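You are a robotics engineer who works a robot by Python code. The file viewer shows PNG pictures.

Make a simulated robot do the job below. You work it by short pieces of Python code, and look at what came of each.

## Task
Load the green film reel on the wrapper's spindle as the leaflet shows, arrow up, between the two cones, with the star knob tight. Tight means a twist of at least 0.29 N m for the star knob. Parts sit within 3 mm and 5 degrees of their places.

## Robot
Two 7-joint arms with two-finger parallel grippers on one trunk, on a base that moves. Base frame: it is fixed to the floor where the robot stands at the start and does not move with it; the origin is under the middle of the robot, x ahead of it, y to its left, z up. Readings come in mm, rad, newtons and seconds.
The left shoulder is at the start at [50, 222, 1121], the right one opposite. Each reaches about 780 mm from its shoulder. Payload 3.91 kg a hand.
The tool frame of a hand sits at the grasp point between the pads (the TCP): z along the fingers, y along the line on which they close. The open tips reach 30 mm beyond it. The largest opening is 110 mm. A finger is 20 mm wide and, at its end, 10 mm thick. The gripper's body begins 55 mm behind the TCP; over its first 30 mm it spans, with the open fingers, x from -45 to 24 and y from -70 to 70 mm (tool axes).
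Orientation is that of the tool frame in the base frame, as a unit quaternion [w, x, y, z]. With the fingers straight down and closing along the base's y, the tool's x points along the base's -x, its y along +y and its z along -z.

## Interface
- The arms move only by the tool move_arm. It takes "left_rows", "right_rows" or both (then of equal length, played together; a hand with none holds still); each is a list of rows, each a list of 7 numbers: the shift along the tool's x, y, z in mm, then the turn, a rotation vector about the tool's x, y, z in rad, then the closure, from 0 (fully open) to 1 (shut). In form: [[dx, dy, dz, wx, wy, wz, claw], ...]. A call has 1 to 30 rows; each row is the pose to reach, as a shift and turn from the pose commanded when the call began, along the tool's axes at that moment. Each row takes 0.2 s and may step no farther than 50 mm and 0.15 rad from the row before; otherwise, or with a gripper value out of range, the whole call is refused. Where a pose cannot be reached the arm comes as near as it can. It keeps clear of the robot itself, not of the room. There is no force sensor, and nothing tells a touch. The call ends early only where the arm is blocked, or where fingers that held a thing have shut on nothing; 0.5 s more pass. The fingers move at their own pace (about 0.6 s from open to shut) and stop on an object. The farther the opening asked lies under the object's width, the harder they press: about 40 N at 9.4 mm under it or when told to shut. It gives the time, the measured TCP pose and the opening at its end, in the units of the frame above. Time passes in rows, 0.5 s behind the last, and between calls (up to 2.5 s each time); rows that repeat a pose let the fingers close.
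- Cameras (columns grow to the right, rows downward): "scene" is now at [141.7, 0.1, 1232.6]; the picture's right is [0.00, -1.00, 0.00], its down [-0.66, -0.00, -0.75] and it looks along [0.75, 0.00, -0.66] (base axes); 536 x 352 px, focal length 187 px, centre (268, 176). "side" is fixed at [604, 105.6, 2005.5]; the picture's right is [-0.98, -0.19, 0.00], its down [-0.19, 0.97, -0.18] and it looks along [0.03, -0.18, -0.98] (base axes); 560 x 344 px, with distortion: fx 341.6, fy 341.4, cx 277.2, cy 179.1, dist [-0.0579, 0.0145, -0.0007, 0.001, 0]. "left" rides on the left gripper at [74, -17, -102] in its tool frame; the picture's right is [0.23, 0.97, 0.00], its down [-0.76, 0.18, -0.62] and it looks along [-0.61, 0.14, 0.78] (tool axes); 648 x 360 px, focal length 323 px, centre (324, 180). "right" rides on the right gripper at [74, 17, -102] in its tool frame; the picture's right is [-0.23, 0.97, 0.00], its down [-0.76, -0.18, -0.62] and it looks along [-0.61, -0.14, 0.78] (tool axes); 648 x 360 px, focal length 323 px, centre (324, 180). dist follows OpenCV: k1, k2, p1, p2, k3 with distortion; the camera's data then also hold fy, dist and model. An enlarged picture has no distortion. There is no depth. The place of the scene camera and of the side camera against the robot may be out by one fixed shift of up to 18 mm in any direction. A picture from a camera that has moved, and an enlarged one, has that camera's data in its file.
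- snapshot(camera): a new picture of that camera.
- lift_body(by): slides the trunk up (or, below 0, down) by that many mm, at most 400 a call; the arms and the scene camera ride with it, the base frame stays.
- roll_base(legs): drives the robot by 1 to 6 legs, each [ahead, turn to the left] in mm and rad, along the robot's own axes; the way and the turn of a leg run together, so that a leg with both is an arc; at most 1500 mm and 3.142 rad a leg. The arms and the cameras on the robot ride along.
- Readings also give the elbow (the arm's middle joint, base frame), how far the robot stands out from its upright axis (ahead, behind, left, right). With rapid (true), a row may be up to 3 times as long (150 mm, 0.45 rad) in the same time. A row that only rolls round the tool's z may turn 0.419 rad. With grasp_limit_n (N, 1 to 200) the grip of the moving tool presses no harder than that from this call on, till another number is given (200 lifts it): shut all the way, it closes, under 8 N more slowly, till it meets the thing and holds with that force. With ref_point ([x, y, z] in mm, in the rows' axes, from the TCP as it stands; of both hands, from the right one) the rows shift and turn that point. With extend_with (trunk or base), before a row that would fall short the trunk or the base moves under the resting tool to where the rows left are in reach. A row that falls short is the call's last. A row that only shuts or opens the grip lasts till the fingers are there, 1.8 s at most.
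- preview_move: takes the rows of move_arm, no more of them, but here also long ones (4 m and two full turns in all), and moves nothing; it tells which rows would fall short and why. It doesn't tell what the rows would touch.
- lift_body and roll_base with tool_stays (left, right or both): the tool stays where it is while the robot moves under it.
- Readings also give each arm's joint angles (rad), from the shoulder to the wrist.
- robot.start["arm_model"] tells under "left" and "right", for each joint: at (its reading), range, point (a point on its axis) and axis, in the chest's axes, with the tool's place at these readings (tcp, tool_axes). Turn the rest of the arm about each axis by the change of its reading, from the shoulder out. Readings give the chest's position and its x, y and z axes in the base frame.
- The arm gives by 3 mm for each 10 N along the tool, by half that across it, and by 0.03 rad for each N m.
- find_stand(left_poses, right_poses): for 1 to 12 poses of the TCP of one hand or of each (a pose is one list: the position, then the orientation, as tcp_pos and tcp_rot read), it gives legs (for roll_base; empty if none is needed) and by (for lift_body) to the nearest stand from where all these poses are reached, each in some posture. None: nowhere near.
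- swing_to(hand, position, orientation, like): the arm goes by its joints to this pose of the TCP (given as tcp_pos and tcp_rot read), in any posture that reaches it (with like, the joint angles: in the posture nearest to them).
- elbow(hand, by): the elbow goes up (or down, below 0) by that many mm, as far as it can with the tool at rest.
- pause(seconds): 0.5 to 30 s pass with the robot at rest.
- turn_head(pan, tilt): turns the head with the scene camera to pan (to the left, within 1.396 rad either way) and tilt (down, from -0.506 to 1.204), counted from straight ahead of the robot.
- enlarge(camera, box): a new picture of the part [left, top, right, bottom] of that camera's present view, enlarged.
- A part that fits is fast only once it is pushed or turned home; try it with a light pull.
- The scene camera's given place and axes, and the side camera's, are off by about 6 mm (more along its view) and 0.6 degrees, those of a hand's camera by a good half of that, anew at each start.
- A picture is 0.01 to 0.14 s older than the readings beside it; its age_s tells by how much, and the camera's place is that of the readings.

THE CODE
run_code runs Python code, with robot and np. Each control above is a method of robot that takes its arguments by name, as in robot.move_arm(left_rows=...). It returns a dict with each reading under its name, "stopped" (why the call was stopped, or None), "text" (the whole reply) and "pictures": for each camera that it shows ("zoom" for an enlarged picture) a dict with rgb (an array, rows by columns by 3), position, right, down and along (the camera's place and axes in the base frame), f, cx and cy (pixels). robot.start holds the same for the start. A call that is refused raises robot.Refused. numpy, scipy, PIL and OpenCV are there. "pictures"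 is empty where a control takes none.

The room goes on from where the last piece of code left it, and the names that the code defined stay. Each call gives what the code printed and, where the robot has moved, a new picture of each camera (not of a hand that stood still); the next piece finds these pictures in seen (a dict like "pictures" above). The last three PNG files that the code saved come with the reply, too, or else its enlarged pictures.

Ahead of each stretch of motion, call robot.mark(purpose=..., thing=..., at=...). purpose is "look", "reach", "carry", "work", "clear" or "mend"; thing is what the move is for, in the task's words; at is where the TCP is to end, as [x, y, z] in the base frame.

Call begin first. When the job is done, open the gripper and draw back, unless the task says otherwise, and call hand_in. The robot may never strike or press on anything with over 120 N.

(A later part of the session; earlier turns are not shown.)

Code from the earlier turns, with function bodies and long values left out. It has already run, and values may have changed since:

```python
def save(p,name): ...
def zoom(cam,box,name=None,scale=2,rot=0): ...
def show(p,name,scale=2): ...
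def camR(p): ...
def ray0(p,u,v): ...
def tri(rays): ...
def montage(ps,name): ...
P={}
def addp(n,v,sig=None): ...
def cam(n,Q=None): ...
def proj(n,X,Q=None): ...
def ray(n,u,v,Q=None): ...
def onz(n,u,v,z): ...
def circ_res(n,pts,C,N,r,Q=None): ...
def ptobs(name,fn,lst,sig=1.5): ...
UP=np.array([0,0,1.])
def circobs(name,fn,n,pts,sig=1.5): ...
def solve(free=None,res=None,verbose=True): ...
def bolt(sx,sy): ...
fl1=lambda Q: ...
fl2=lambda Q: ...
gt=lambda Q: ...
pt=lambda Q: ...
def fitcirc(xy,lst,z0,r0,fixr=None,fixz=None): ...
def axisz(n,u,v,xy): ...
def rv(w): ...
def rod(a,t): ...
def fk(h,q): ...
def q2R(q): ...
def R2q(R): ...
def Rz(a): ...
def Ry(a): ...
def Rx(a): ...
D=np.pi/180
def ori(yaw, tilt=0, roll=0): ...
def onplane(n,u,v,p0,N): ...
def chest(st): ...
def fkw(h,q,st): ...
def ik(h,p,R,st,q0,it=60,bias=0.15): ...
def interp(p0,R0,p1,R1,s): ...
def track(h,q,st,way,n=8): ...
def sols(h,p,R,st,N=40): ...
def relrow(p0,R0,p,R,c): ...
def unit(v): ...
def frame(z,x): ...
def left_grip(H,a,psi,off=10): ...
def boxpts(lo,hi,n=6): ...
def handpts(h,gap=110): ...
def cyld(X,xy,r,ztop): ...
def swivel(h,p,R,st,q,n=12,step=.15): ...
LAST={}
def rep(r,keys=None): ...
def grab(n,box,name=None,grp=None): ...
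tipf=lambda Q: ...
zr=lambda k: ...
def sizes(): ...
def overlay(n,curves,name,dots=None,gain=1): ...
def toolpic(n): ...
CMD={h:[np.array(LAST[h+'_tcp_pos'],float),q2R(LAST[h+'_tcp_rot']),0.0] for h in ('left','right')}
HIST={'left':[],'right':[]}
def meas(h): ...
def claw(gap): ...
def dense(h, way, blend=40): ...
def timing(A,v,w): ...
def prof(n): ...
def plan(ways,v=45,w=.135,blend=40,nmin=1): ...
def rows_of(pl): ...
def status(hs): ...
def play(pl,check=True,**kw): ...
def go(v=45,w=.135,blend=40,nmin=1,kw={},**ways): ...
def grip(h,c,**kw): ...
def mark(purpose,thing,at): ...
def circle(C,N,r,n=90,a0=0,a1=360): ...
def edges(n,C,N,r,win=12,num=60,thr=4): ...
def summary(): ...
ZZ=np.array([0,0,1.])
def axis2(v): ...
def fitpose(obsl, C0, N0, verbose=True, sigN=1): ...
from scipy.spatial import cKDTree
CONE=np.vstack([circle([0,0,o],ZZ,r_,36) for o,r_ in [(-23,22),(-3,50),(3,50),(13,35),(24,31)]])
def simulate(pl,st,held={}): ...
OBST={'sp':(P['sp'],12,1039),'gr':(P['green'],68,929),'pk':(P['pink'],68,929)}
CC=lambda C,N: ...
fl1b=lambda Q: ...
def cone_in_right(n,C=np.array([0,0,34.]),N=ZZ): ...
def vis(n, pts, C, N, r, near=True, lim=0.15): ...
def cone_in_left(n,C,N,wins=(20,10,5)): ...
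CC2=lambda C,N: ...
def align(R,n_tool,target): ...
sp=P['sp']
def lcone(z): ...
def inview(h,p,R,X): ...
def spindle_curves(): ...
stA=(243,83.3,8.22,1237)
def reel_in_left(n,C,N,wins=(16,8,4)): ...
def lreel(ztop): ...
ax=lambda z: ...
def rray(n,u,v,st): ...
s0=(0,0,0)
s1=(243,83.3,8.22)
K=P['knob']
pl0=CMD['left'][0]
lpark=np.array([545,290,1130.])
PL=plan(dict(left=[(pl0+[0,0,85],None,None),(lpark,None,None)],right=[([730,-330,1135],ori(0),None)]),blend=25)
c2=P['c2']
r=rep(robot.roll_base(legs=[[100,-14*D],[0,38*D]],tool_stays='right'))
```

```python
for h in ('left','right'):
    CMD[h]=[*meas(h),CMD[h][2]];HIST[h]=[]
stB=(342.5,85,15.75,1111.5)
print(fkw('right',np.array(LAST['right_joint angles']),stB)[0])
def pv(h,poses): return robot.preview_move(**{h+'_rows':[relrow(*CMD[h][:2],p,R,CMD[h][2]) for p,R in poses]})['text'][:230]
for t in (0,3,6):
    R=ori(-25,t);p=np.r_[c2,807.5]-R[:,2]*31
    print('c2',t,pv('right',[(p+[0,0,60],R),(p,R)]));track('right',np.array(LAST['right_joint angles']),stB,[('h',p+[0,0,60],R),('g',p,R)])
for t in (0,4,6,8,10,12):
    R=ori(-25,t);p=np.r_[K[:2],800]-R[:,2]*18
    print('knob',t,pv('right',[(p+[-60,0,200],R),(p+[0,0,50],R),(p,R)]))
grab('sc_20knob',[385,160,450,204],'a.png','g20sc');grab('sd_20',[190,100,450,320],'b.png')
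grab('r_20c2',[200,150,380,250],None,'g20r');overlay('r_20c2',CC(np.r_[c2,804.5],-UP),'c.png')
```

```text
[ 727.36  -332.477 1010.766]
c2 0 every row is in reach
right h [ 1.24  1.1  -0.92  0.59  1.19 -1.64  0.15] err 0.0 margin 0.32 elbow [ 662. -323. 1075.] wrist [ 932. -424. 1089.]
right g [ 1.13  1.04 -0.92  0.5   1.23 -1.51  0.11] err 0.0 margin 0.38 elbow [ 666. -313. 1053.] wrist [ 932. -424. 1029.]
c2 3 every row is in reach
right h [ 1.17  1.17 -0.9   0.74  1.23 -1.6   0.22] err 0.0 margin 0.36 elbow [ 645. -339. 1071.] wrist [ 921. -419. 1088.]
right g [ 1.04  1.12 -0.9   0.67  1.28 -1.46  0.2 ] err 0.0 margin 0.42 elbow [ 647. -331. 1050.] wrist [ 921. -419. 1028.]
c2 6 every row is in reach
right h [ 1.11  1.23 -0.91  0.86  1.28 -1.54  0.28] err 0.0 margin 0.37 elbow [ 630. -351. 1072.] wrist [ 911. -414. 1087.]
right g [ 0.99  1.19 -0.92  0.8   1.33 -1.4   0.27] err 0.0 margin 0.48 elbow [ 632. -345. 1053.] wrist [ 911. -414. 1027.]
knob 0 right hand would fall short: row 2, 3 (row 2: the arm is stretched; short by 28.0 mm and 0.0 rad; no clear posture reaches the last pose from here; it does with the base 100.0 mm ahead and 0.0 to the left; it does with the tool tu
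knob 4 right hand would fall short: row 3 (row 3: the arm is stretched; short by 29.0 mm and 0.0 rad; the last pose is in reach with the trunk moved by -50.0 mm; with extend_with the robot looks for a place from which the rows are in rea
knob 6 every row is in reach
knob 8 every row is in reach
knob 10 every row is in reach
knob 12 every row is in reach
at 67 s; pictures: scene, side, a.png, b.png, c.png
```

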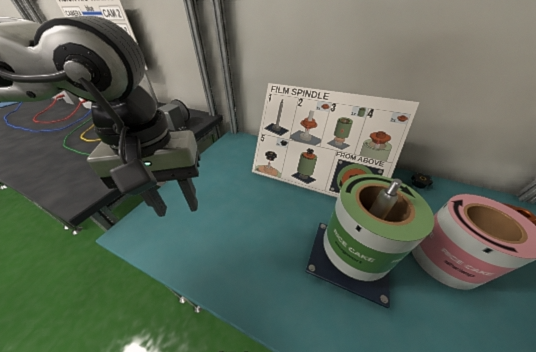

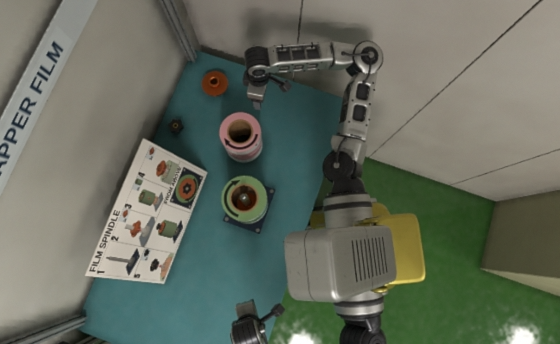

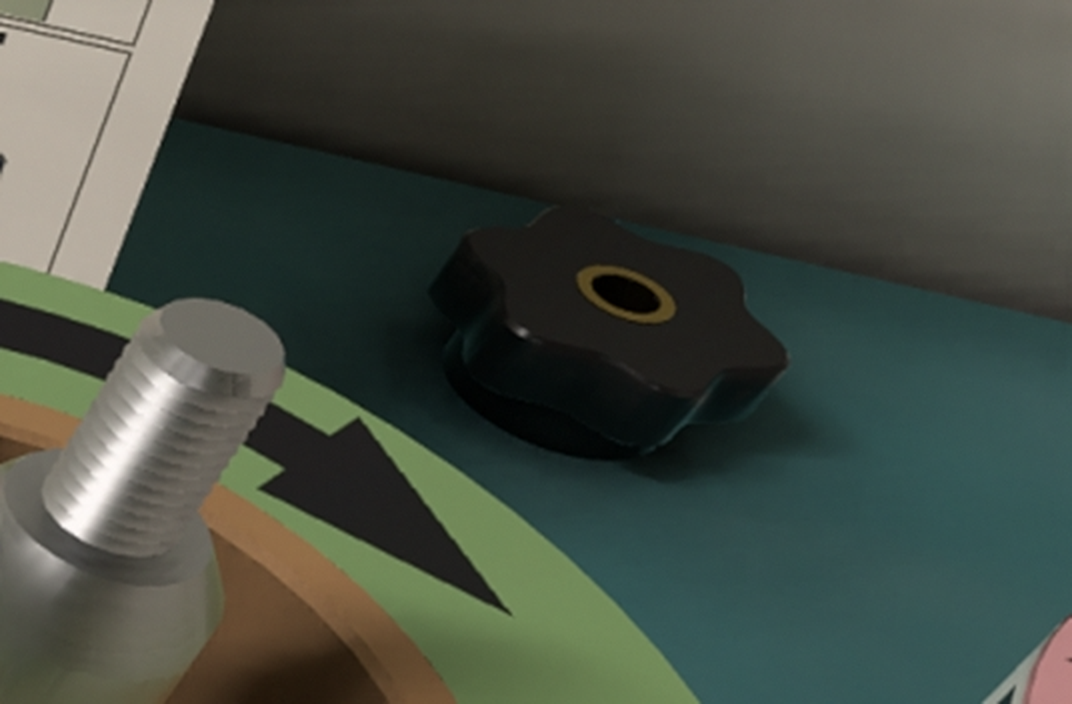

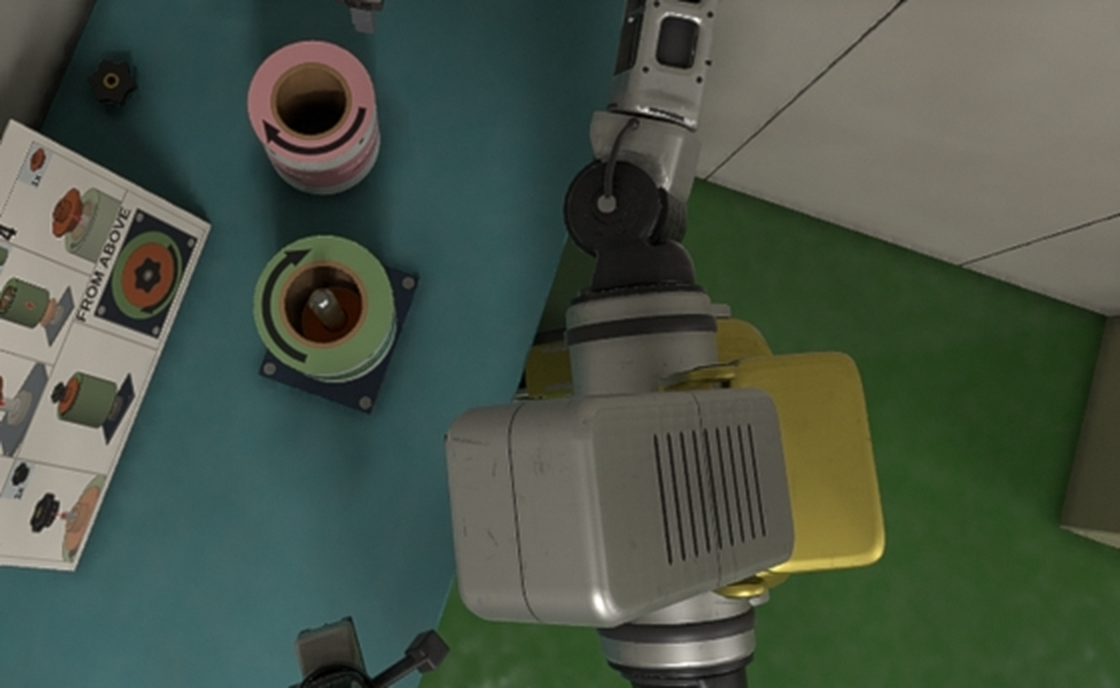

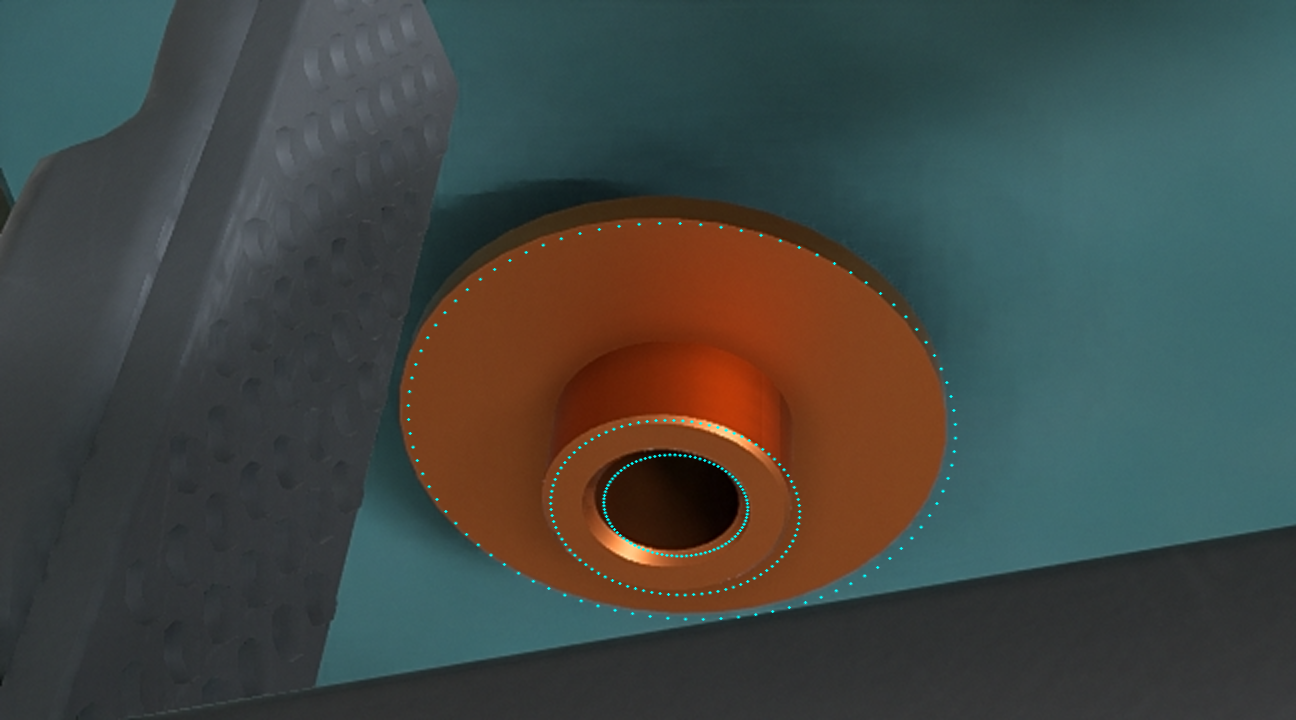

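```python
circobs('fl2r20',fl2,'r_20c2',[(400,400),(660,218),(947,425),(690,613)])
ptobs('k20',lambda Q:Q['knob'],[('sc_20knob',626,294)],2);ptobs('tip20',tipf,[('sc_20knob',219,337)],2)
solve(verbose=False);summary();print(P['g20r'],P['g20sc'])
c2=P['c2'];sp=P['sp'];K=P['knob']
R2=ori(0)
PL=plan(dict(right=[(np.r_[c2-[6,-2],915],R2,None),(np.r_[c2,878],R2,None)]),blend=35)
simulate(PL,stB)
r=play(PL)
grab('r_21cone',[130,0,530,220],None,'g21r');n=toolpic('r_21cone');C,N=cone_in_right(n,np.array([0,0,74.]))
overlay(n,CC(C,N),'a.png')
```

```text
cam_scene [ -2.574   0.667 -10.44   -0.012  -0.01    0.005]; cam_side [ 9.646  4.869 -3.156 -0.001  0.006 -0.001]; cam_left [ 1.08  -1.011  6.511  0.001  0.008  0.004]; cam_right [-3.292  0.858 -4.159  0.002  0.001  0.006]; sp [709.2   0.9]; ztip [1039.8]; c1 [ 536.8 -345.5]; c2 [ 931.5 -424.1]; zhub [827.5]; zfl [807.7]; rfl [49.9]; zreel [929.9]; green [682.9 216.8]; rreel [68.1]; knob [1036.9 -233.1  807.8]; {}
[ 0.393  0.529  0.184  0.001 -0.001  0.001] [ 0.16   0.823 -0.226  0.     0.     0.   ]
0  right e0 m0.34 sp221 pk45 gr187 tab194 elb[ 463. -409. 1162.] hands 528
1  right e0 m0.35 sp221 pk35 gr187 tab180 elb[ 488. -409. 1151.] hands 546
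2  right e0 m0.34 sp221 pk36 gr187 tab163 elb[ 520. -405. 1133.] hands 571
3  right e0 m0.32 sp221 pk60 gr187 tab146 elb[ 553. -395. 1112.] hands 596
4  right e0 m0.29 sp220 pk91 gr186 tab129 elb[ 590. -378. 1091.] hands 624
5  right e0 m0.30 sp212 pk110 gr177 tab110 elb[ 630. -351. 1077.] hands 652
6  right e0 m0.37 sp201 pk104 gr166 tab85 elb[ 657. -327. 1071.] hands 668
7  right e0 m0.41 sp199 pk95 gr162 tab68 elb[ 662. -322. 1066.] hands 671
{'left': array([ 2.063,  0.856, -1.797,  2.213, -1.229,  1.508, -1.626]), 'right': array([ 1.191,  1.084, -0.899,  0.576,  1.198, -1.601, -0.298])}
t 69.0 rows 8 stopped None chest [342.8, 86.4, 1111.2]
right tcp [ 931.7 -423.4  876.7] err [ 0.2  0.7 -1.3] mrad [4. 6. 0.] gap 72.8 q [1.194, 1.075, -0.887, 0.559, 1.187, -1.607, -0.309] elbow [663.6, -318.5, 1067.8]
fit [-0.19 -1.19 73.24] [-0.002 -0.007  1.   ] med res 0.08 n 117 inl 115
at 69 s; pictures: scene, right, side, a.png
```

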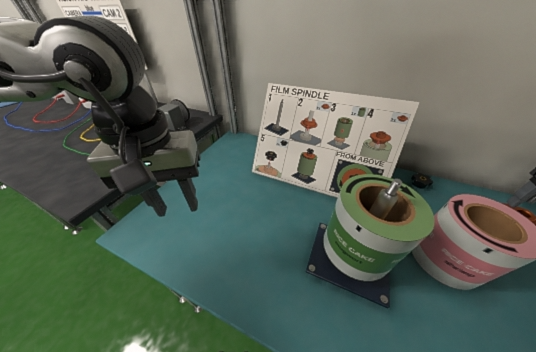

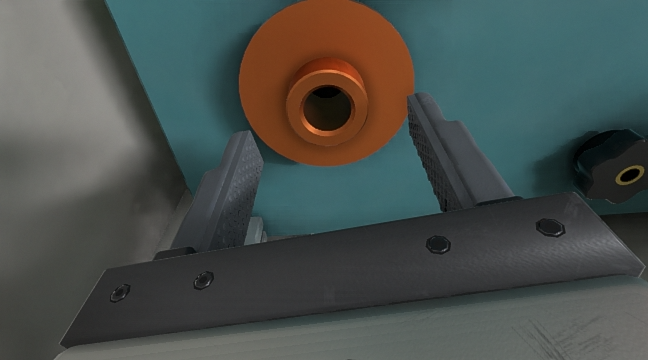

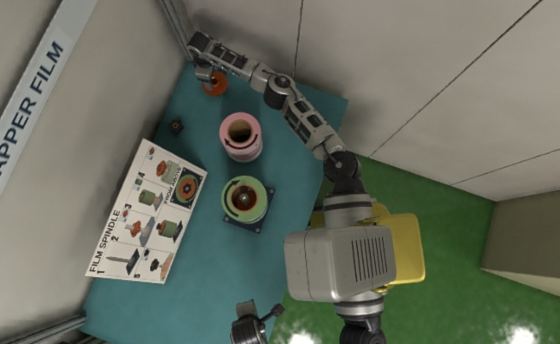

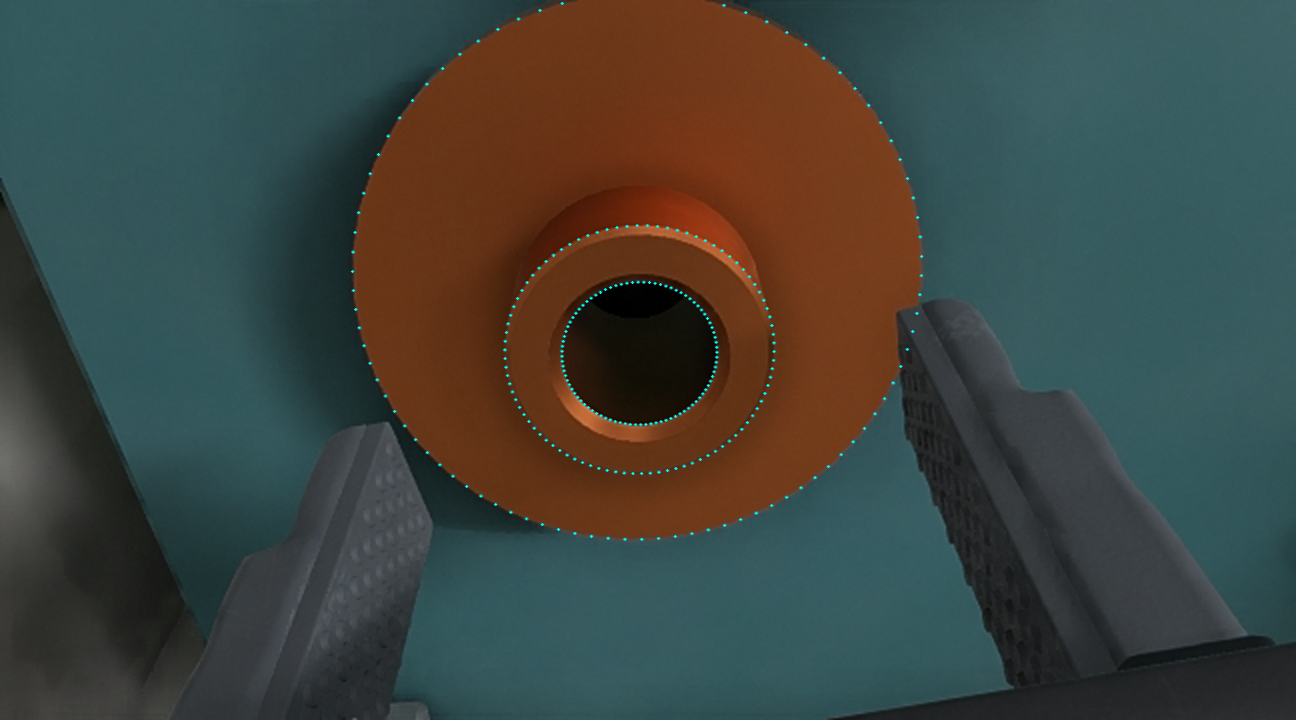

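```python
grab('r_21knob',[490,115,648,205],None,'g21r');overlay('r_21knob',[],'b.png',gain=2)
tg=CMD['right'][0]+R2@(C-[0,0,33.8])
r=go(right=[(tg,None,claw(60))],v=20)
r=play({'right':[(tg,R2,1.0)]*4},check=False)
grab('r_22cone',[130,0,530,220],None,'g22r');n=toolpic('r_22cone');coneR=cone_in_right(n)
ztip=P['ztip'][0]
R3=align(ori(15),coneR[1],-UP)
def rcone(z): return np.r_[sp,z]-R3@coneR[0]
PL=plan(dict(right=[(tg+[-15,12,110],None,None),([790,-165,1095],ori(10),None),(rcone(ztip+25+32),R3,None),(rcone(ztip+25+8),R3,None)]),v=32,blend=35)
simulate(PL,stB,{'right':CONE+coneR[0]});print(robot.preview_move(**rows_of(PL))['text'])
```

```text
t 70.1 rows 4 stopped None chest [342.6, 86.2, 1111.2]
right tcp [ 932.7 -423.8  837.5] err [ 1.   1.5 -1.1] mrad [ 4.  6. -2.] gap 61.8 q [1.127, 1.033, -0.873, 0.482, 1.197, -1.52, -0.344] elbow [668.1, -308.2, 1051.7]
t 71.3 rows 4 stopped None chest [342.6, 86.2, 1111.2]
right tcp [ 932.9 -423.7  837.7] err [ 1.2  1.6 -0.9] mrad [4. 6. 0.] gap 43.6 q [1.129, 1.031, -0.873, 0.48, 1.197, -1.52, -0.344] elbow [668.1, -308.2, 1051.7]
fit [-0.69 -0.17 34.4 ] [-0.003 -0.005  1.   ] med res 0.46 n 112 inl 111
0  right e0 m0.46 sp197 pk81 gr159 tab12 elb[ 662. -319. 1055.] hands 673
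1  right e0 m0.40 sp202 pk95 gr165 tab36 elb[ 653. -329. 1062.] hands 667
2  right e0 m0.33 sp206 pk111 gr170 tab66 elb[ 647. -337. 1071.] hands 661
3  right e0 m0.26 sp209 pk119 gr174 tab96 elb[ 641. -343. 1080.] hands 652
4  right e0 m0.20 sp213 pk105 gr178 tab119 elb[ 629. -353. 1085.] hands 633
5  right e0 m0.16 sp216 pk79 gr181 tab134 elb[ 617. -362. 1088.] hands 606
6  right e0 m0.12 sp218 pk56 gr184 tab149 elb[ 608. -368. 1092.] hands 579
7  right e0 m0.09 sp219 pk44 gr184 tab163 elb[ 603. -371. 1095.] hands 552
8  right e0 m0.05 sp219 pk34 gr185 tab177 elb[ 601. -373. 1098.] hands 525
9  right e0 m0.01 sp219 pk42 gr185 tab191 elb[ 602. -372. 1100.] hands 498
10  right e11 m0.00 sp203 pk56 gr165 tab205 elb[ 605. -371. 1105.] hands 471
11  right e20 m0.00 sp183 pk71 gr141 tab220 elb[ 610. -368. 1112.] hands 444
12  right e24 m0.00 sp166 pk85 gr119 tab234 elb[ 615. -364. 1122.] hands 418
13  right e25 m0.00 sp140 pk99 gr101 tab248 elb[ 622. -359. 1134.] hands 392
14  right e19 m0.00 sp112 pk109 gr87 tab258 elb[ 628. -352. 1147.] hands 364
15  right e9 m0.00 sp85 pk116 gr69 tab265 elb[ 636. -344. 1159.] hands 336
16  right e1 m0.00 sp61 pk123 gr61 tab271 elb[ 646. -333. 1170.] hands 308
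17  right e0 m0.02 sp43 pk136 gr65 tab277 elb[ 657. -319. 1181.] hands 280
18  right e0 m0.06 sp26 pk154 gr71 tab282 elb[ 667. -303. 1194.] hands 253
19  right e0 m0.09 sp28 pk174 gr76 tab287 elb[ 677. -285. 1208.] hands 226
20  right e0 m0.14 sp29 pk184 gr70 tab281 elb[ 683. -272. 1215.] hands 204
21  right e0 m0.18 sp21 pk176 gr57 tab269 elb[ 682. -275. 1212.] hands 201
{'left': array([ 2.063,  0.856, -1.797,  2.213, -1.229,  1.508, -1.626]), 'right': array([ 2.071,  0.877, -1.47 ,  2.049,  2.098, -1.832,  1.275])}
every row is in reach
at 71 s; pictures: scene, right, side, b.png
```

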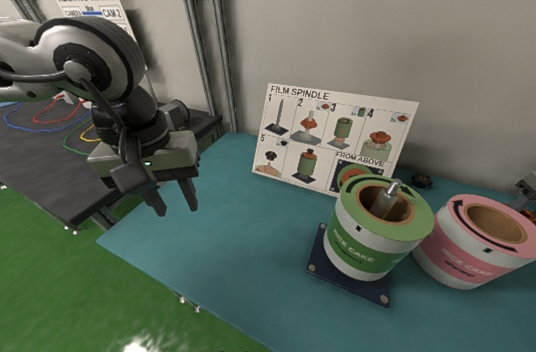

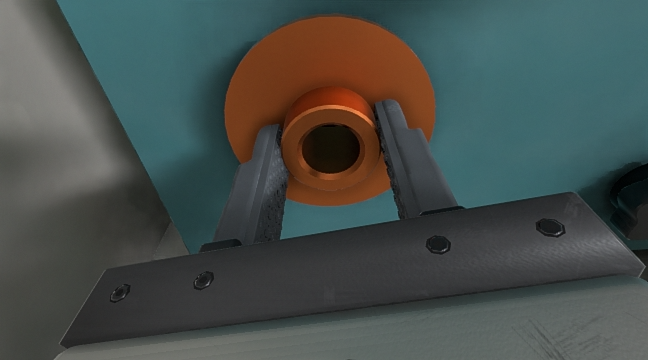

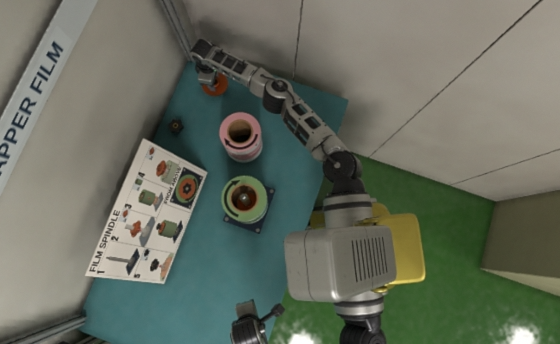

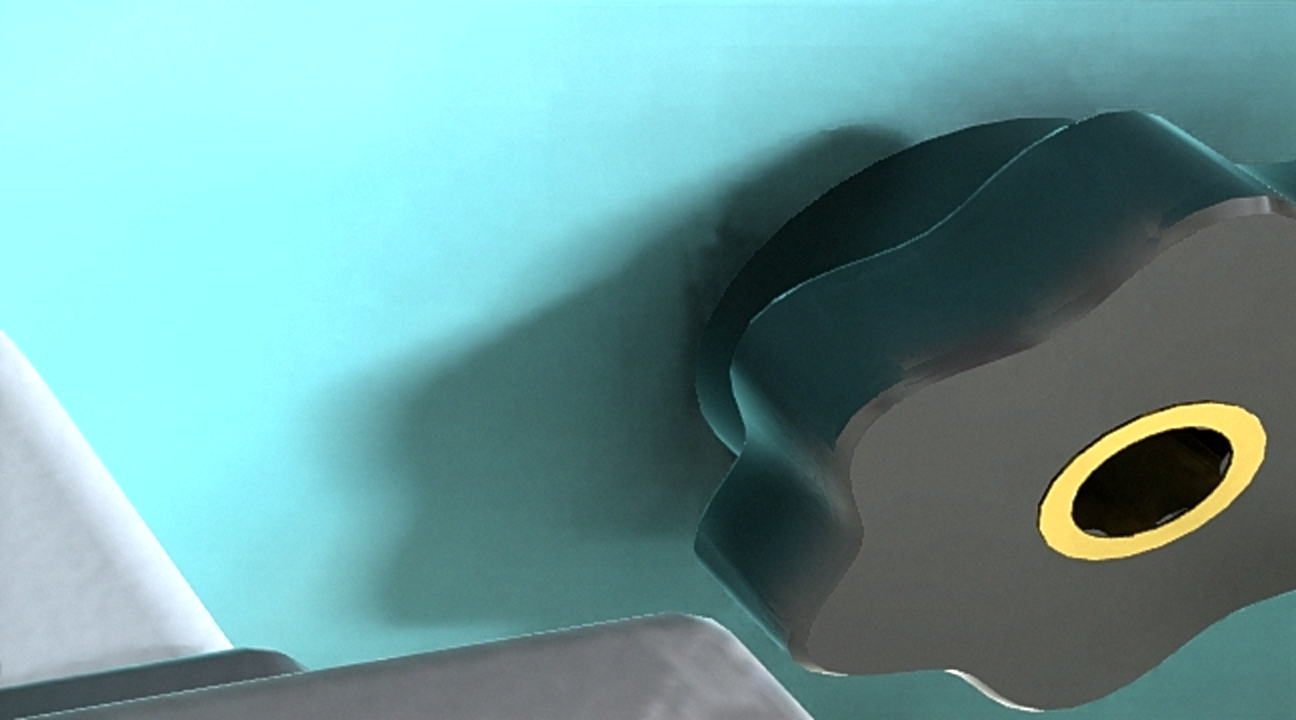

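```python
mark('carry','upper cone',rcone(994.3))
r=go(right=[(tg+[-8,6,35],None,None)],v=20)
grab('r_23cone',[130,0,530,220],None,'g23r');n=toolpic('r_23cone');cr2=cone_in_right(n);print(coneR)
overlay(n,CC(*coneR),'a.png',gain=1.3)
```

```text
t 72.4 rows 4 stopped None chest [342.9, 86.1, 1111.2]
right tcp [ 923.7 -418.6  871.7] err [ 0.   0.7 -1.9] mrad [ 4.  6. -2.] gap 43.6 q [1.107, 1.127, -0.846, 0.684, 1.22, -1.611, -0.244] elbow [650.8, -330.4, 1058.4]
fit [-0.72 -0.18 34.43] [-0.004 -0.006  1.   ] med res 0.51 n 112 inl 110
(array([-0.691, -0.168, 34.399]), array([-0.003, -0.005,  1.   ]))
at 72 s; pictures: scene, right, side, a.png
```

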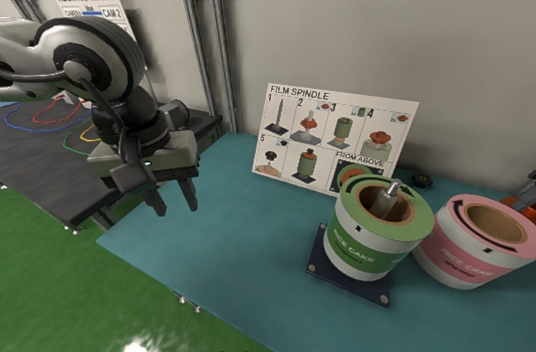

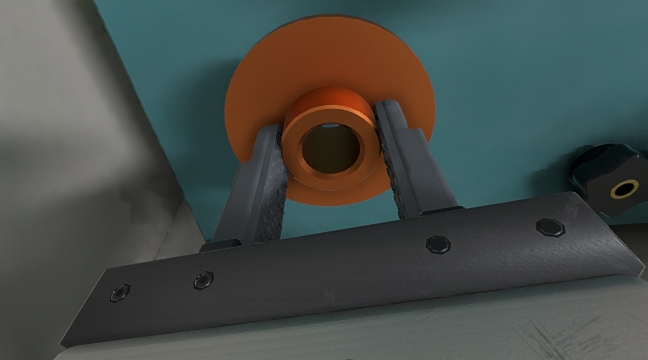

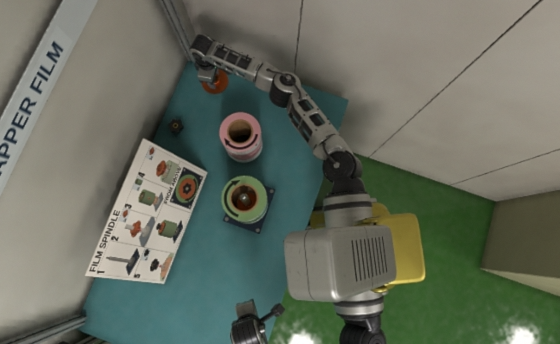

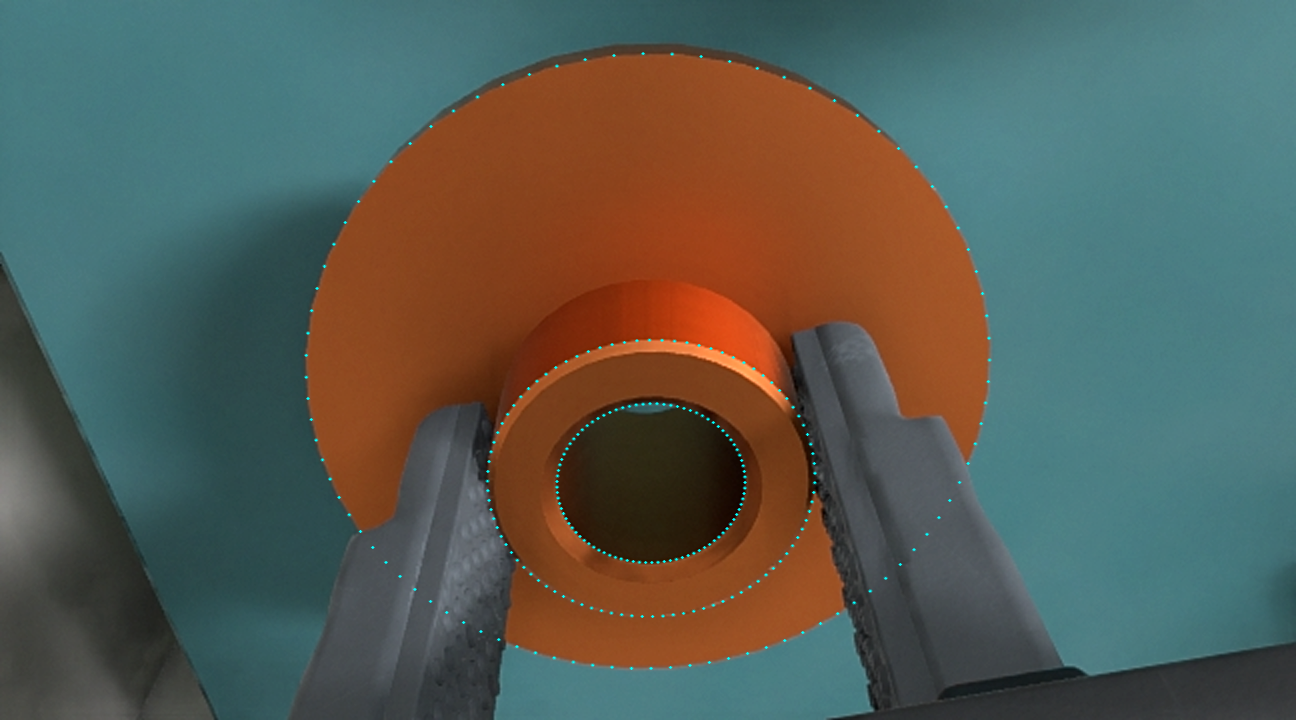

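```python
coneR=cr2
R3=R2
PL=plan(dict(right=[([905,-390,995],None,None),([790,-165,1090],None,None),(rcone(ztip+25+30),R3,None),(rcone(ztip+25+8),R3,None)]),v=28,blend=35)
simulate(PL,stB,{'right':CONE+coneR[0]})
r=play(PL)
grab('r_24cone',[130,0,530,220],None,'g24r');n=toolpic('r_24cone');coneR=cone_in_right(n)
zc=ztip+33
overlay(n,CC(*coneR)+[circle(coneR[0]+ZZ*(zc-991.5),ZZ,r_) for r_ in (68.05,43.6)],'a.png',gain=1.3)
Cw=CMD['right'][0]+R3@coneR[0]
grab('sc_24cone',[330,120,490,225],None,'g24sc');overlay('sc_24cone',CC2(Cw,-UP)+spindle_curves()+[circle(np.r_[sp,991.5],UP,43.6)],'b.png',gain=1.4)
```

```text
0  right e0 m0.37 sp206 pk101 gr169 tab46 elb[ 645. -337. 1063.] hands 661
1  right e0 m0.32 sp209 pk108 gr172 tab67 elb[ 640. -342. 1070.] hands 653
2  right e0 m0.26 sp211 pk112 gr175 tab94 elb[ 635. -347. 1077.] hands 644
3  right e0 m0.19 sp212 pk109 gr177 tab120 elb[ 633. -350. 1085.] hands 637
4  right e0 m0.12 sp213 pk99 gr179 tab145 elb[ 630. -353. 1091.] hands 625
5  right e0 m0.07 sp215 pk85 gr181 tab164 elb[ 624. -358. 1095.] hands 605
6  right e0 m0.04 sp217 pk70 gr183 tab174 elb[ 615. -364. 1097.] hands 579
7  right e0 m0.02 sp218 pk58 gr184 tab184 elb[ 610. -368. 1099.] hands 553
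8  right e1 m0.00 sp219 pk50 gr184 tab194 elb[ 607. -370. 1102.] hands 527
9  right e9 m0.00 sp219 pk55 gr185 tab204 elb[ 605. -370. 1105.] hands 501
10  right e14 m0.00 sp211 pk64 gr171 tab213 elb[ 606. -370. 1110.] hands 476
11  right e18 m0.00 sp190 pk74 gr147 tab223 elb[ 609. -368. 1116.] hands 450
12  right e20 m0.00 sp172 pk84 gr125 tab233 elb[ 613. -365. 1124.] hands 424
13  right e20 m0.00 sp147 pk93 gr105 tab242 elb[ 618. -361. 1132.] hands 399
14  right e16 m0.00 sp122 pk102 gr89 tab251 elb[ 624. -356. 1142.] hands 373
15  right e9 m0.00 sp96 pk109 gr74 tab258 elb[ 631. -349. 1153.] hands 347
16  right e2 m0.00 sp72 pk115 gr60 tab264 elb[ 640. -340. 1162.] hands 321
17  right e0 m0.01 sp51 pk124 gr58 tab269 elb[ 650. -329. 1172.] hands 295
18  right e0 m0.04 sp36 pk138 gr64 tab275 elb[ 660. -315. 1184.] hands 270
19  right e0 m0.07 sp22 pk155 gr69 tab281 elb[ 669. -300. 1196.] hands 245
20  right e0 m0.10 sp25 pk174 gr73 tab284 elb[ 677. -283. 1209.] hands 220
21  right e0 m0.15 sp28 pk184 gr69 tab280 elb[ 683. -271. 1216.] hands 199
22  right e0 m0.18 sp21 pk176 gr57 tab269 elb[ 682. -274. 1214.] hands 196
{'left': array([ 2.063,  0.856, -1.797,  2.213, -1.229,  1.508, -1.626]), 'right': array([ 2.079,  0.874, -1.479,  2.051,  2.097, -1.83 ,  1.538])}
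t 77.4 rows 23 stopped None chest [342.9, 86.0, 1111.1]
right tcp [ 708.5    1.2 1107.7] err [0.1 0.1 0.5] mrad [ 4.  4. -2.] gap 43.6 q [2.119, 0.88, -1.524, 2.054, 2.112, -1.806, 1.524] elbow [678.2, -277.6, 1217.7]
fit [-0.83 -0.16 34.29] [-0.005 -0.005  1.   ] med res 0.46 n 105 inl 103
at 77 s; pictures: scene, right, side, a.png, b.png
```

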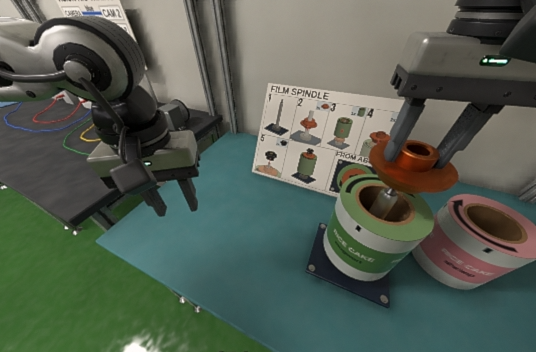

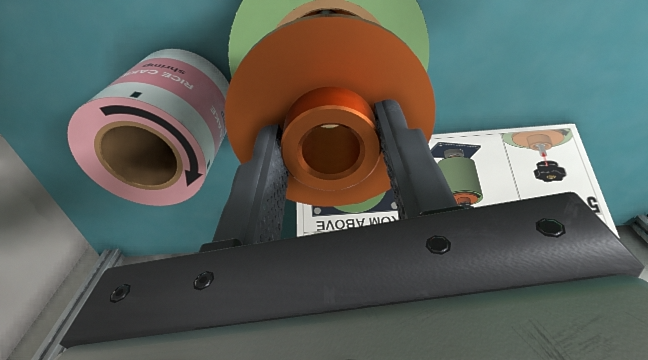

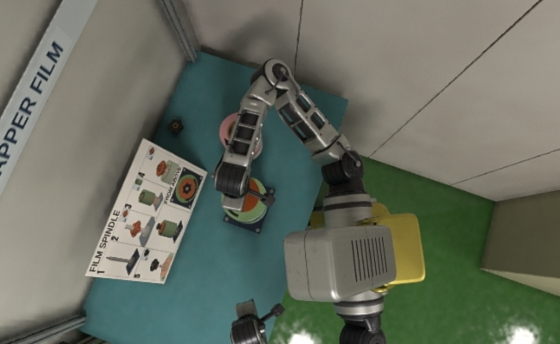

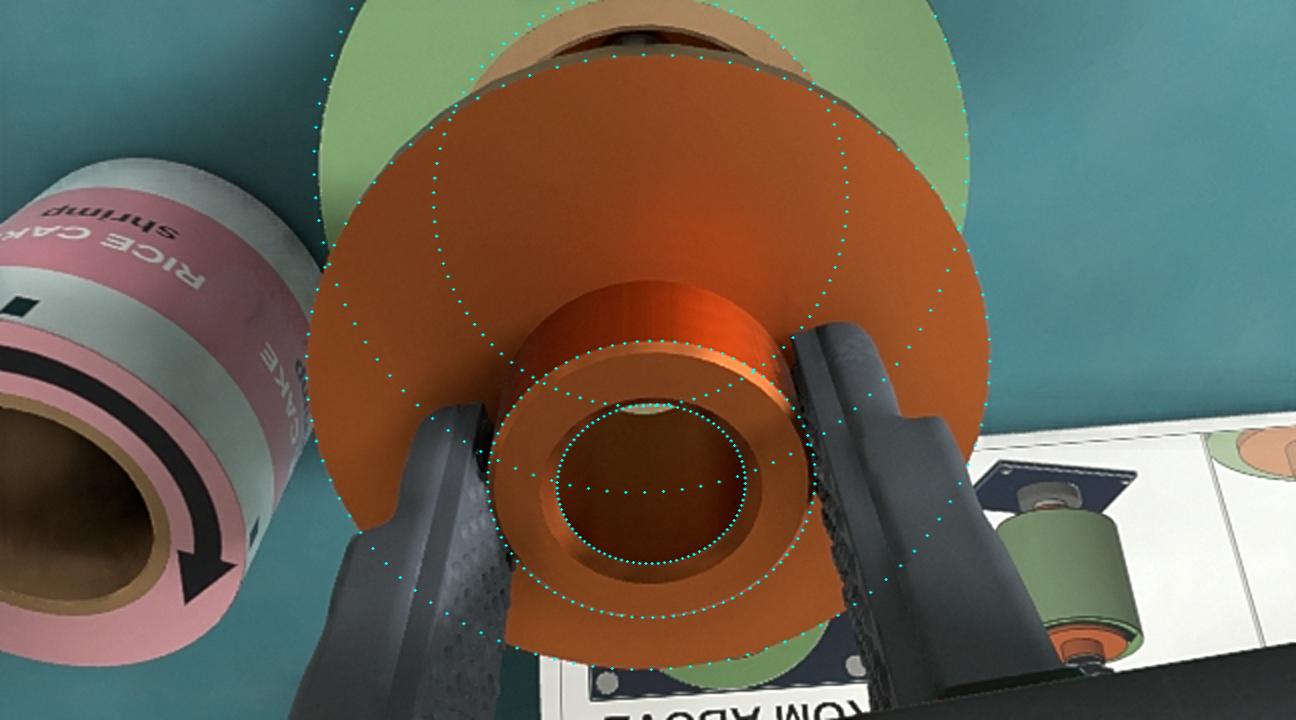

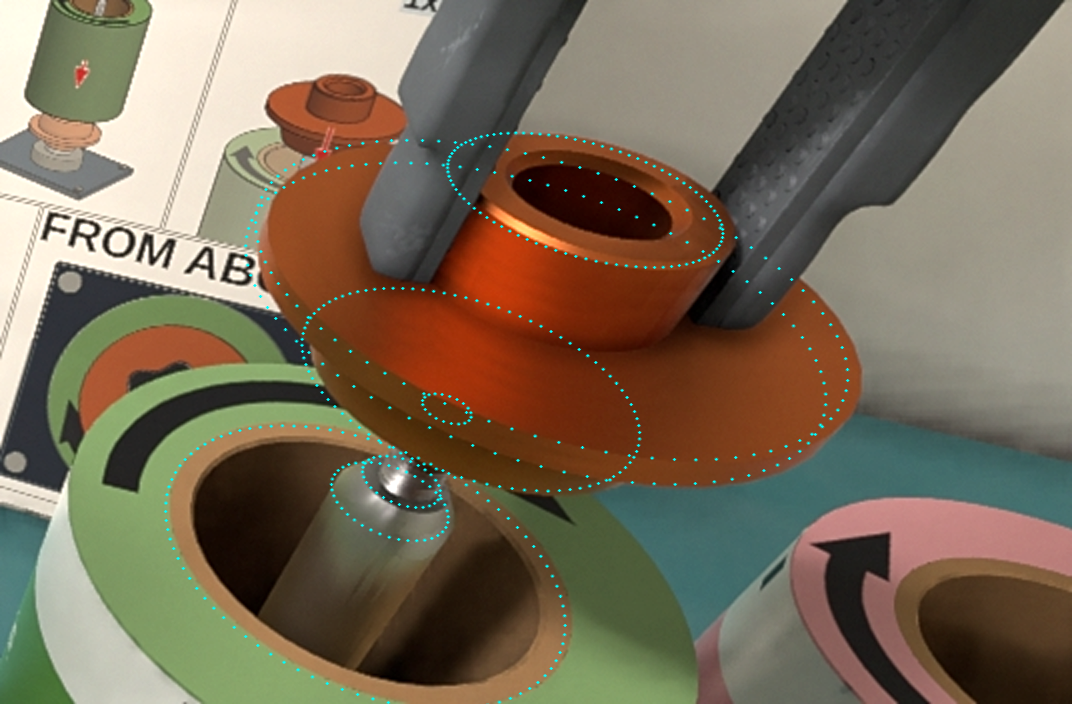

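```python
offR=np.array([.4,.8,0])
r=go(right=[(rcone(993.5)+offR,None,None)],v=13)
grab('r_25cone',[110,0,550,245],None,'g25r');n=toolpic('r_25cone');cr2=cone_in_right(n)
overlay(n,CC(*cr2)+[circle(cr2[0]+ZZ*3,ZZ,68.05),circle(cr2[0]-ZZ*(ztip-994.5),ZZ,4.7,20)],'a.png',gain=1.3)
grab('sc_25cone',[310,150,470,255],None,'g25sc');overlay('sc_25cone',[circle(np.r_[sp,z],UP,r_) for z,r_ in [(991.5,68.05),(997.5,50)]]+spindle_curves()[:1],'b.png',gain=1.4)
```

```text
t 79.2 rows 8 stopped None chest [343.1, 85.9, 1110.7]
right tcp [ 708.1    1.7 1029.3] err [-0.6 -0.2  1.5] mrad [2. 0. 0.] gap 43.6 q [1.99, 0.929, -1.627, 2.197, 1.937, -1.649, 1.552] elbow [685.5, -284.5, 1191.6]
fit [-0.83 -0.15 34.31] [-0.005 -0.005  1.   ] med res 0.42 n 106 inl 103
at 79 s; pictures: scene, right, side, a.png, b.png
```

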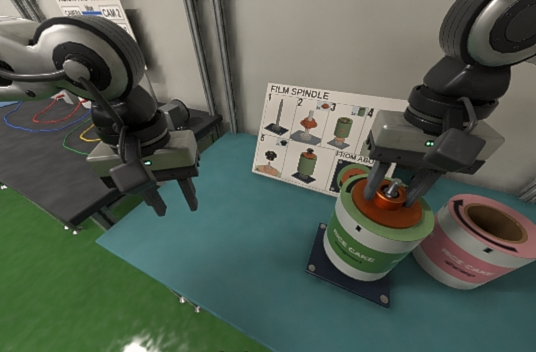

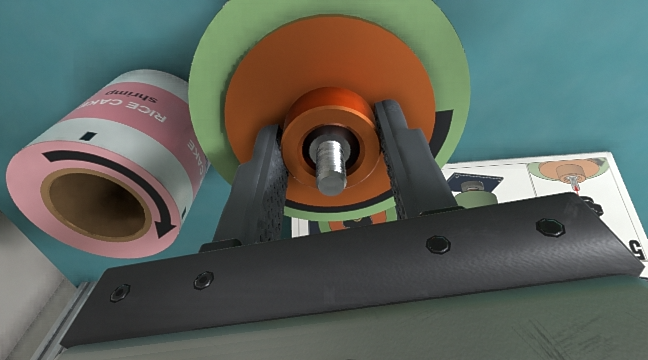

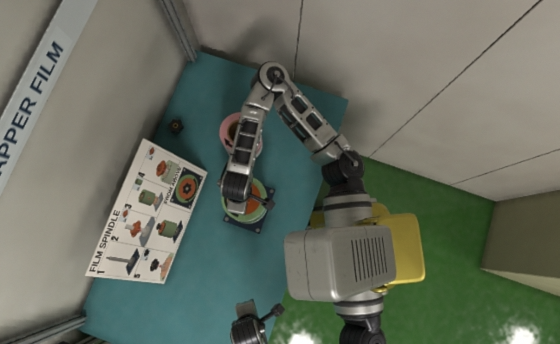

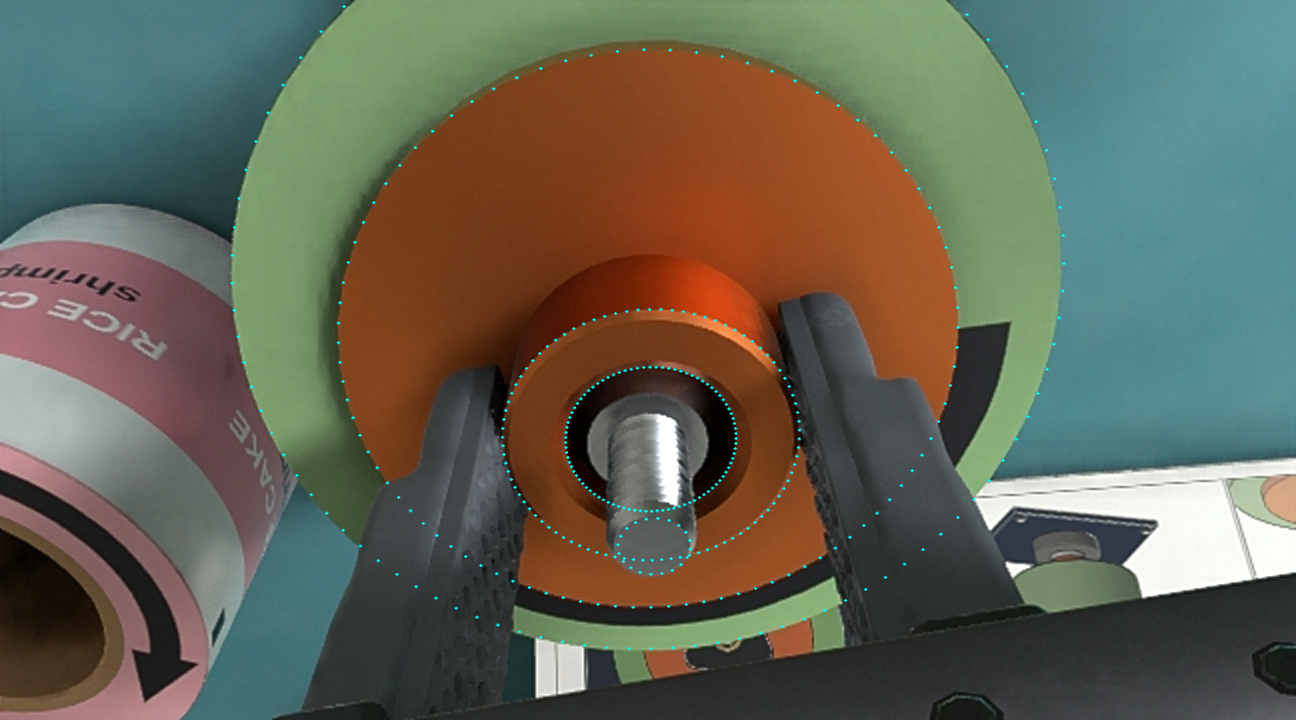

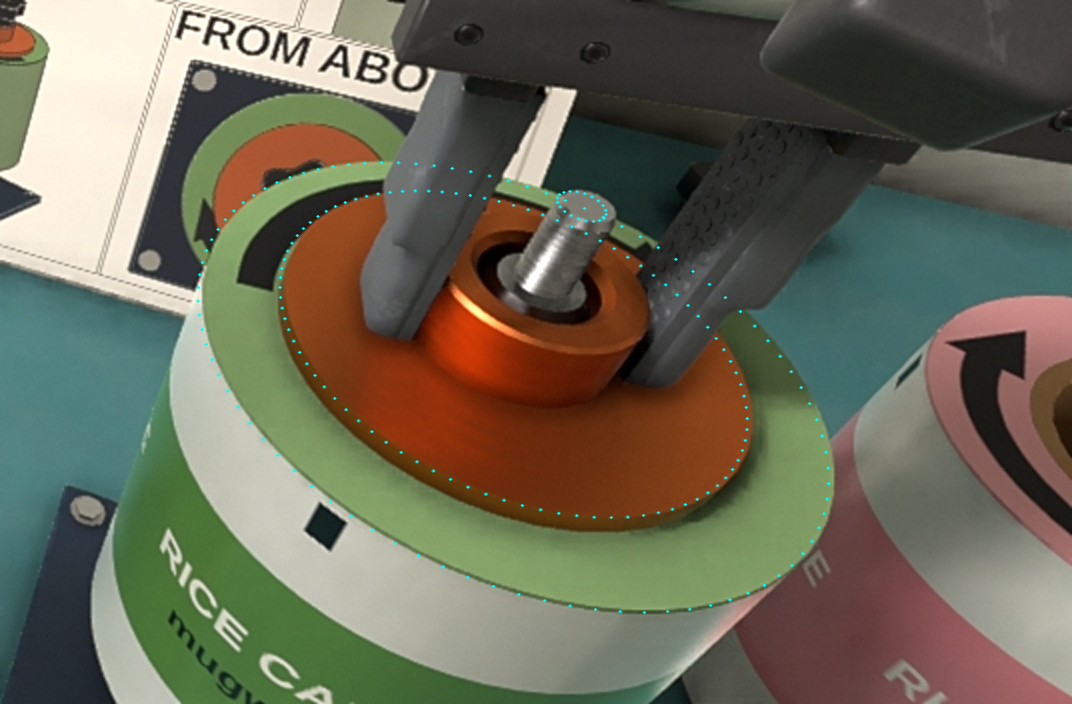

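```python
spR=(CMD['right'][0]+R3@cr2[0])[:2];print('spindle in right cmd frame',spR)
ptobs('k21',lambda Q:Q['knob'],[('r_21knob',1152,481)],3);solve(verbose=False);K=P['knob'];print(K,P['g21r'])
n='r_21knob'
for uv in [(1039,520),(1266,438),(1072,505),(1232,452),(1035,710),(815,668),(862,412),(1270,207),(950,671),(862,535),(1040,340),(1240,611)]:
    d=onz(n,*uv,K[2])[:2]-K[:2];print(uv,np.linalg.norm(d).round(1),(np.arctan2(d[1],d[0])/D).round(1))
print('star bottom',fitcirc(K[:2],[(n,[(695,545),(752,320),(1125,110)])],795,28,fixr=28.5))
print('hub bottom',fitcirc(K[:2],[(n,[(696,378),(1040,117),(850,178),(735,452)])],780,21))
print('back edge',onz('sd_knob',250,200,780),'leaf TR',tri([ray('sd_all',300,279),ray('sc_1plate',2*(367-255)*3.06+31,2*(87-135)*3.06)]))
Rk=ori(4,7.5);pk=K-[0,0,7]-Rk[:,2]*13.3
print(pk,(pk+handpts('right',75)@Rk.T).min(0),(pk+handpts('right',75)@Rk.T).max(0))
p0=CMD['right'][0];c_old=CMD['right'][2];CMD['right'][2]=claw(60)
OBST['gr']=(sp,68,997.5)
PLk=plan(dict(right=[(p0+[0,0,68],None,None),([850,-130,1060],ori(2,4),claw(76)),(pk-Rk[:,2]*100,Rk,None),(pk-Rk[:,2]*42,Rk,None)]),blend=30)
simulate(PLk,stB);print(robot.preview_move(**rows_of({'right':PLk['right']+[(pk,Rk,.3)]}))['text']);CMD['right'][2]=c_old
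```

```text
spindle in right cmd frame [709.55    1.714]
[1037.092 -233.325  807.434] [ 0.057  0.176  0.237  0.    -0.     0.   ]
(1039, 520) 8.6 -74.0
(1266, 438) 8.4 109.7
(1072, 505) 6.1 -78.5
(1232, 452) 5.9 108.4
(1035, 710) 27.1 -3.3
(815, 668) 28.2 -54.3
(862, 412) 30.0 -117.9
(1270, 207) 28.3 -179.7
(950, 671) 22.5 -28.4
(862, 535) 22.9 -88.8
(1040, 340) 23.3 -142.7
(1240, 611) 22.2 35.0
star bottom (array([791.8,  28.5]), np.float64(1.5))
hub bottom (array([779.7,  20.2]), np.float64(1.3))
back edge [1104.362 -252.855  780.   ] leaf TR (array([1028.454, -107.343, 1048.156]), array([1.22, 1.22]))
[1035.36  -233.446  813.62 ] [ 908.247 -307.932  782.571] [1091.277 -159.01  1053.076]
0  right e0 m0.33 sp18 pk144 gr18 tab236 elb[ 682. -283. 1197.] hands 190
1  right e0 m0.26 sp20 pk166 gr53 tab271 elb[ 678. -281. 1211.] hands 193
2  right e0 m0.21 sp21 pk150 gr60 tab278 elb[ 668. -298. 1204.] hands 230
3  right e0 m0.20 sp44 pk128 gr52 tab269 elb[ 659. -314. 1191.] hands 269
4  right e0 m0.20 sp82 pk113 gr51 tab261 elb[ 651. -325. 1182.] hands 309
5  right e0 m0.22 sp123 pk103 gr76 tab252 elb[ 647. -331. 1175.] hands 350
6  right e0 m0.28 sp134 pk87 gr108 tab233 elb[ 648. -332. 1168.] hands 383
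7  right e0 m0.36 sp147 pk77 gr126 tab207 elb[ 653. -329. 1160.] hands 411
8  right e0 m0.44 sp170 pk88 gr132 tab180 elb[ 662. -322. 1153.] hands 439
9  right e0 m0.52 sp200 pk112 gr151 tab154 elb[ 674. -310. 1146.] hands 470
10  right e0 m0.59 sp189 pk89 gr158 tab128 elb[ 690. -291. 1136.] hands 501
11  right e0 m0.66 sp172 pk76 gr141 tab96 elb[ 709. -265. 1120.] hands 528
12  right e0 m0.62 sp159 pk66 gr127 tab62 elb[ 717. -249. 1102.] hands 537
13  right e0 m0.57 sp152 pk65 gr118 tab44 elb[ 721. -241. 1092.] hands 540
{'left': array([ 2.063,  0.856, -1.798,  2.213, -1.228,  1.508, -1.626]), 'right': array([ 1.503,  0.776, -1.776,  0.602,  1.751, -1.257,  0.02 ])}
every row is in reach
at 79 s; pictures: scene, side
```

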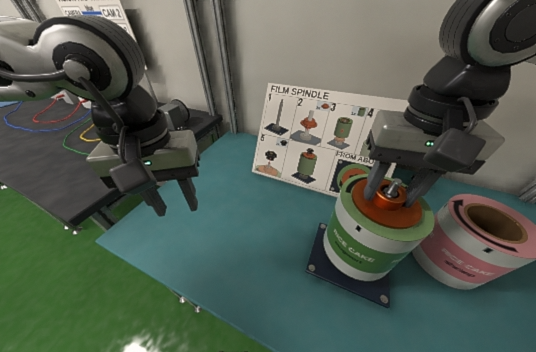

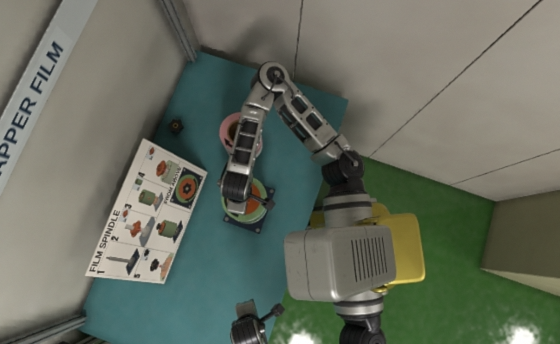

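```python
mark('clear','upper cone',p0+[0,0,68])
r=grip('right',claw(60))
mark('reach','star knob',pk)
Rk=ori(3,7.5);pk=K-[0,0,7]-Rk[:,2]*13.3
PLk=plan(dict(right=[(p0+[0,0,68],None,None),([855,-175,1060],ori(2,4),claw(76)),(pk-Rk[:,2]*100,Rk,None),(pk-Rk[:,2]*42,Rk,None)]),blend=30)
LEAF=np.vstack([np.linspace([883,-85,780],[1028,-107,1048],30)+[.146*s,s,0] for s in range(0,200,10)]+[np.linspace([1028,-107,1048],[x,-112,780],30) for x in (920,960,1000,1040,1080)])
print([round(cKDTree(LEAF).query(p+handpts('right',76)@R.T)[0].min()) for p,R,c in PLk['right']])
r=play(PLk)
grab('r_26knob',[190,0,470,156],None,'g26r');n=toolpic('r_26knob')
Ck=Rk.T@(K-CMD['right'][0]);Nk=Rk.T@-UP;print(Ck,Nk)
def star(C,N,ph,dz=0,n=180,r0=25.5,r1=3.3):
    B=frame(N,[1,0,0]);t=np.linspace(0,2*np.pi,n,endpoint=False);r=r0+r1*np.cos(6*(t-ph));return C+np.stack([r*np.cos(t),r*np.sin(t),0*t+dz],1)@B.T
overlay(n,[circle(Ck,Nk,8.5,40),star(Ck,Nk,0)],'a.png',gain=1.8)
```

```text
t 79.8 rows 1 stopped None chest [342.7, 86.2, 1110.7]
right tcp [ 708.1    2.2 1028.1] err [-0.6  0.3  0.3] mrad [2. 0. 0.] gap 59.7 q [1.988, 0.929, -1.627, 2.201, 1.936, -1.646, 1.553] elbow [685.5, -284.5, 1191.6]
[260, 275, 256, 228, 204, 176, 149, 117, 84, 58, 37, 43, 51, 51, 51]
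t 83.3 rows 15 stopped None chest [342.6, 86.3, 1111.5]
right tcp [1029.9 -233.2  856.7] err [0.  0.5 1.4] mrad [4. 7. 4.] gap 74.6 q [1.459, 0.773, -1.644, 0.588, 1.651, -1.295, 0.035] elbow [719.2, -239.1, 1083.5]
[-0.914 -0.    48.36 ] [0.131 0.    0.991]
at 83 s; pictures: scene, right, side, a.png
```

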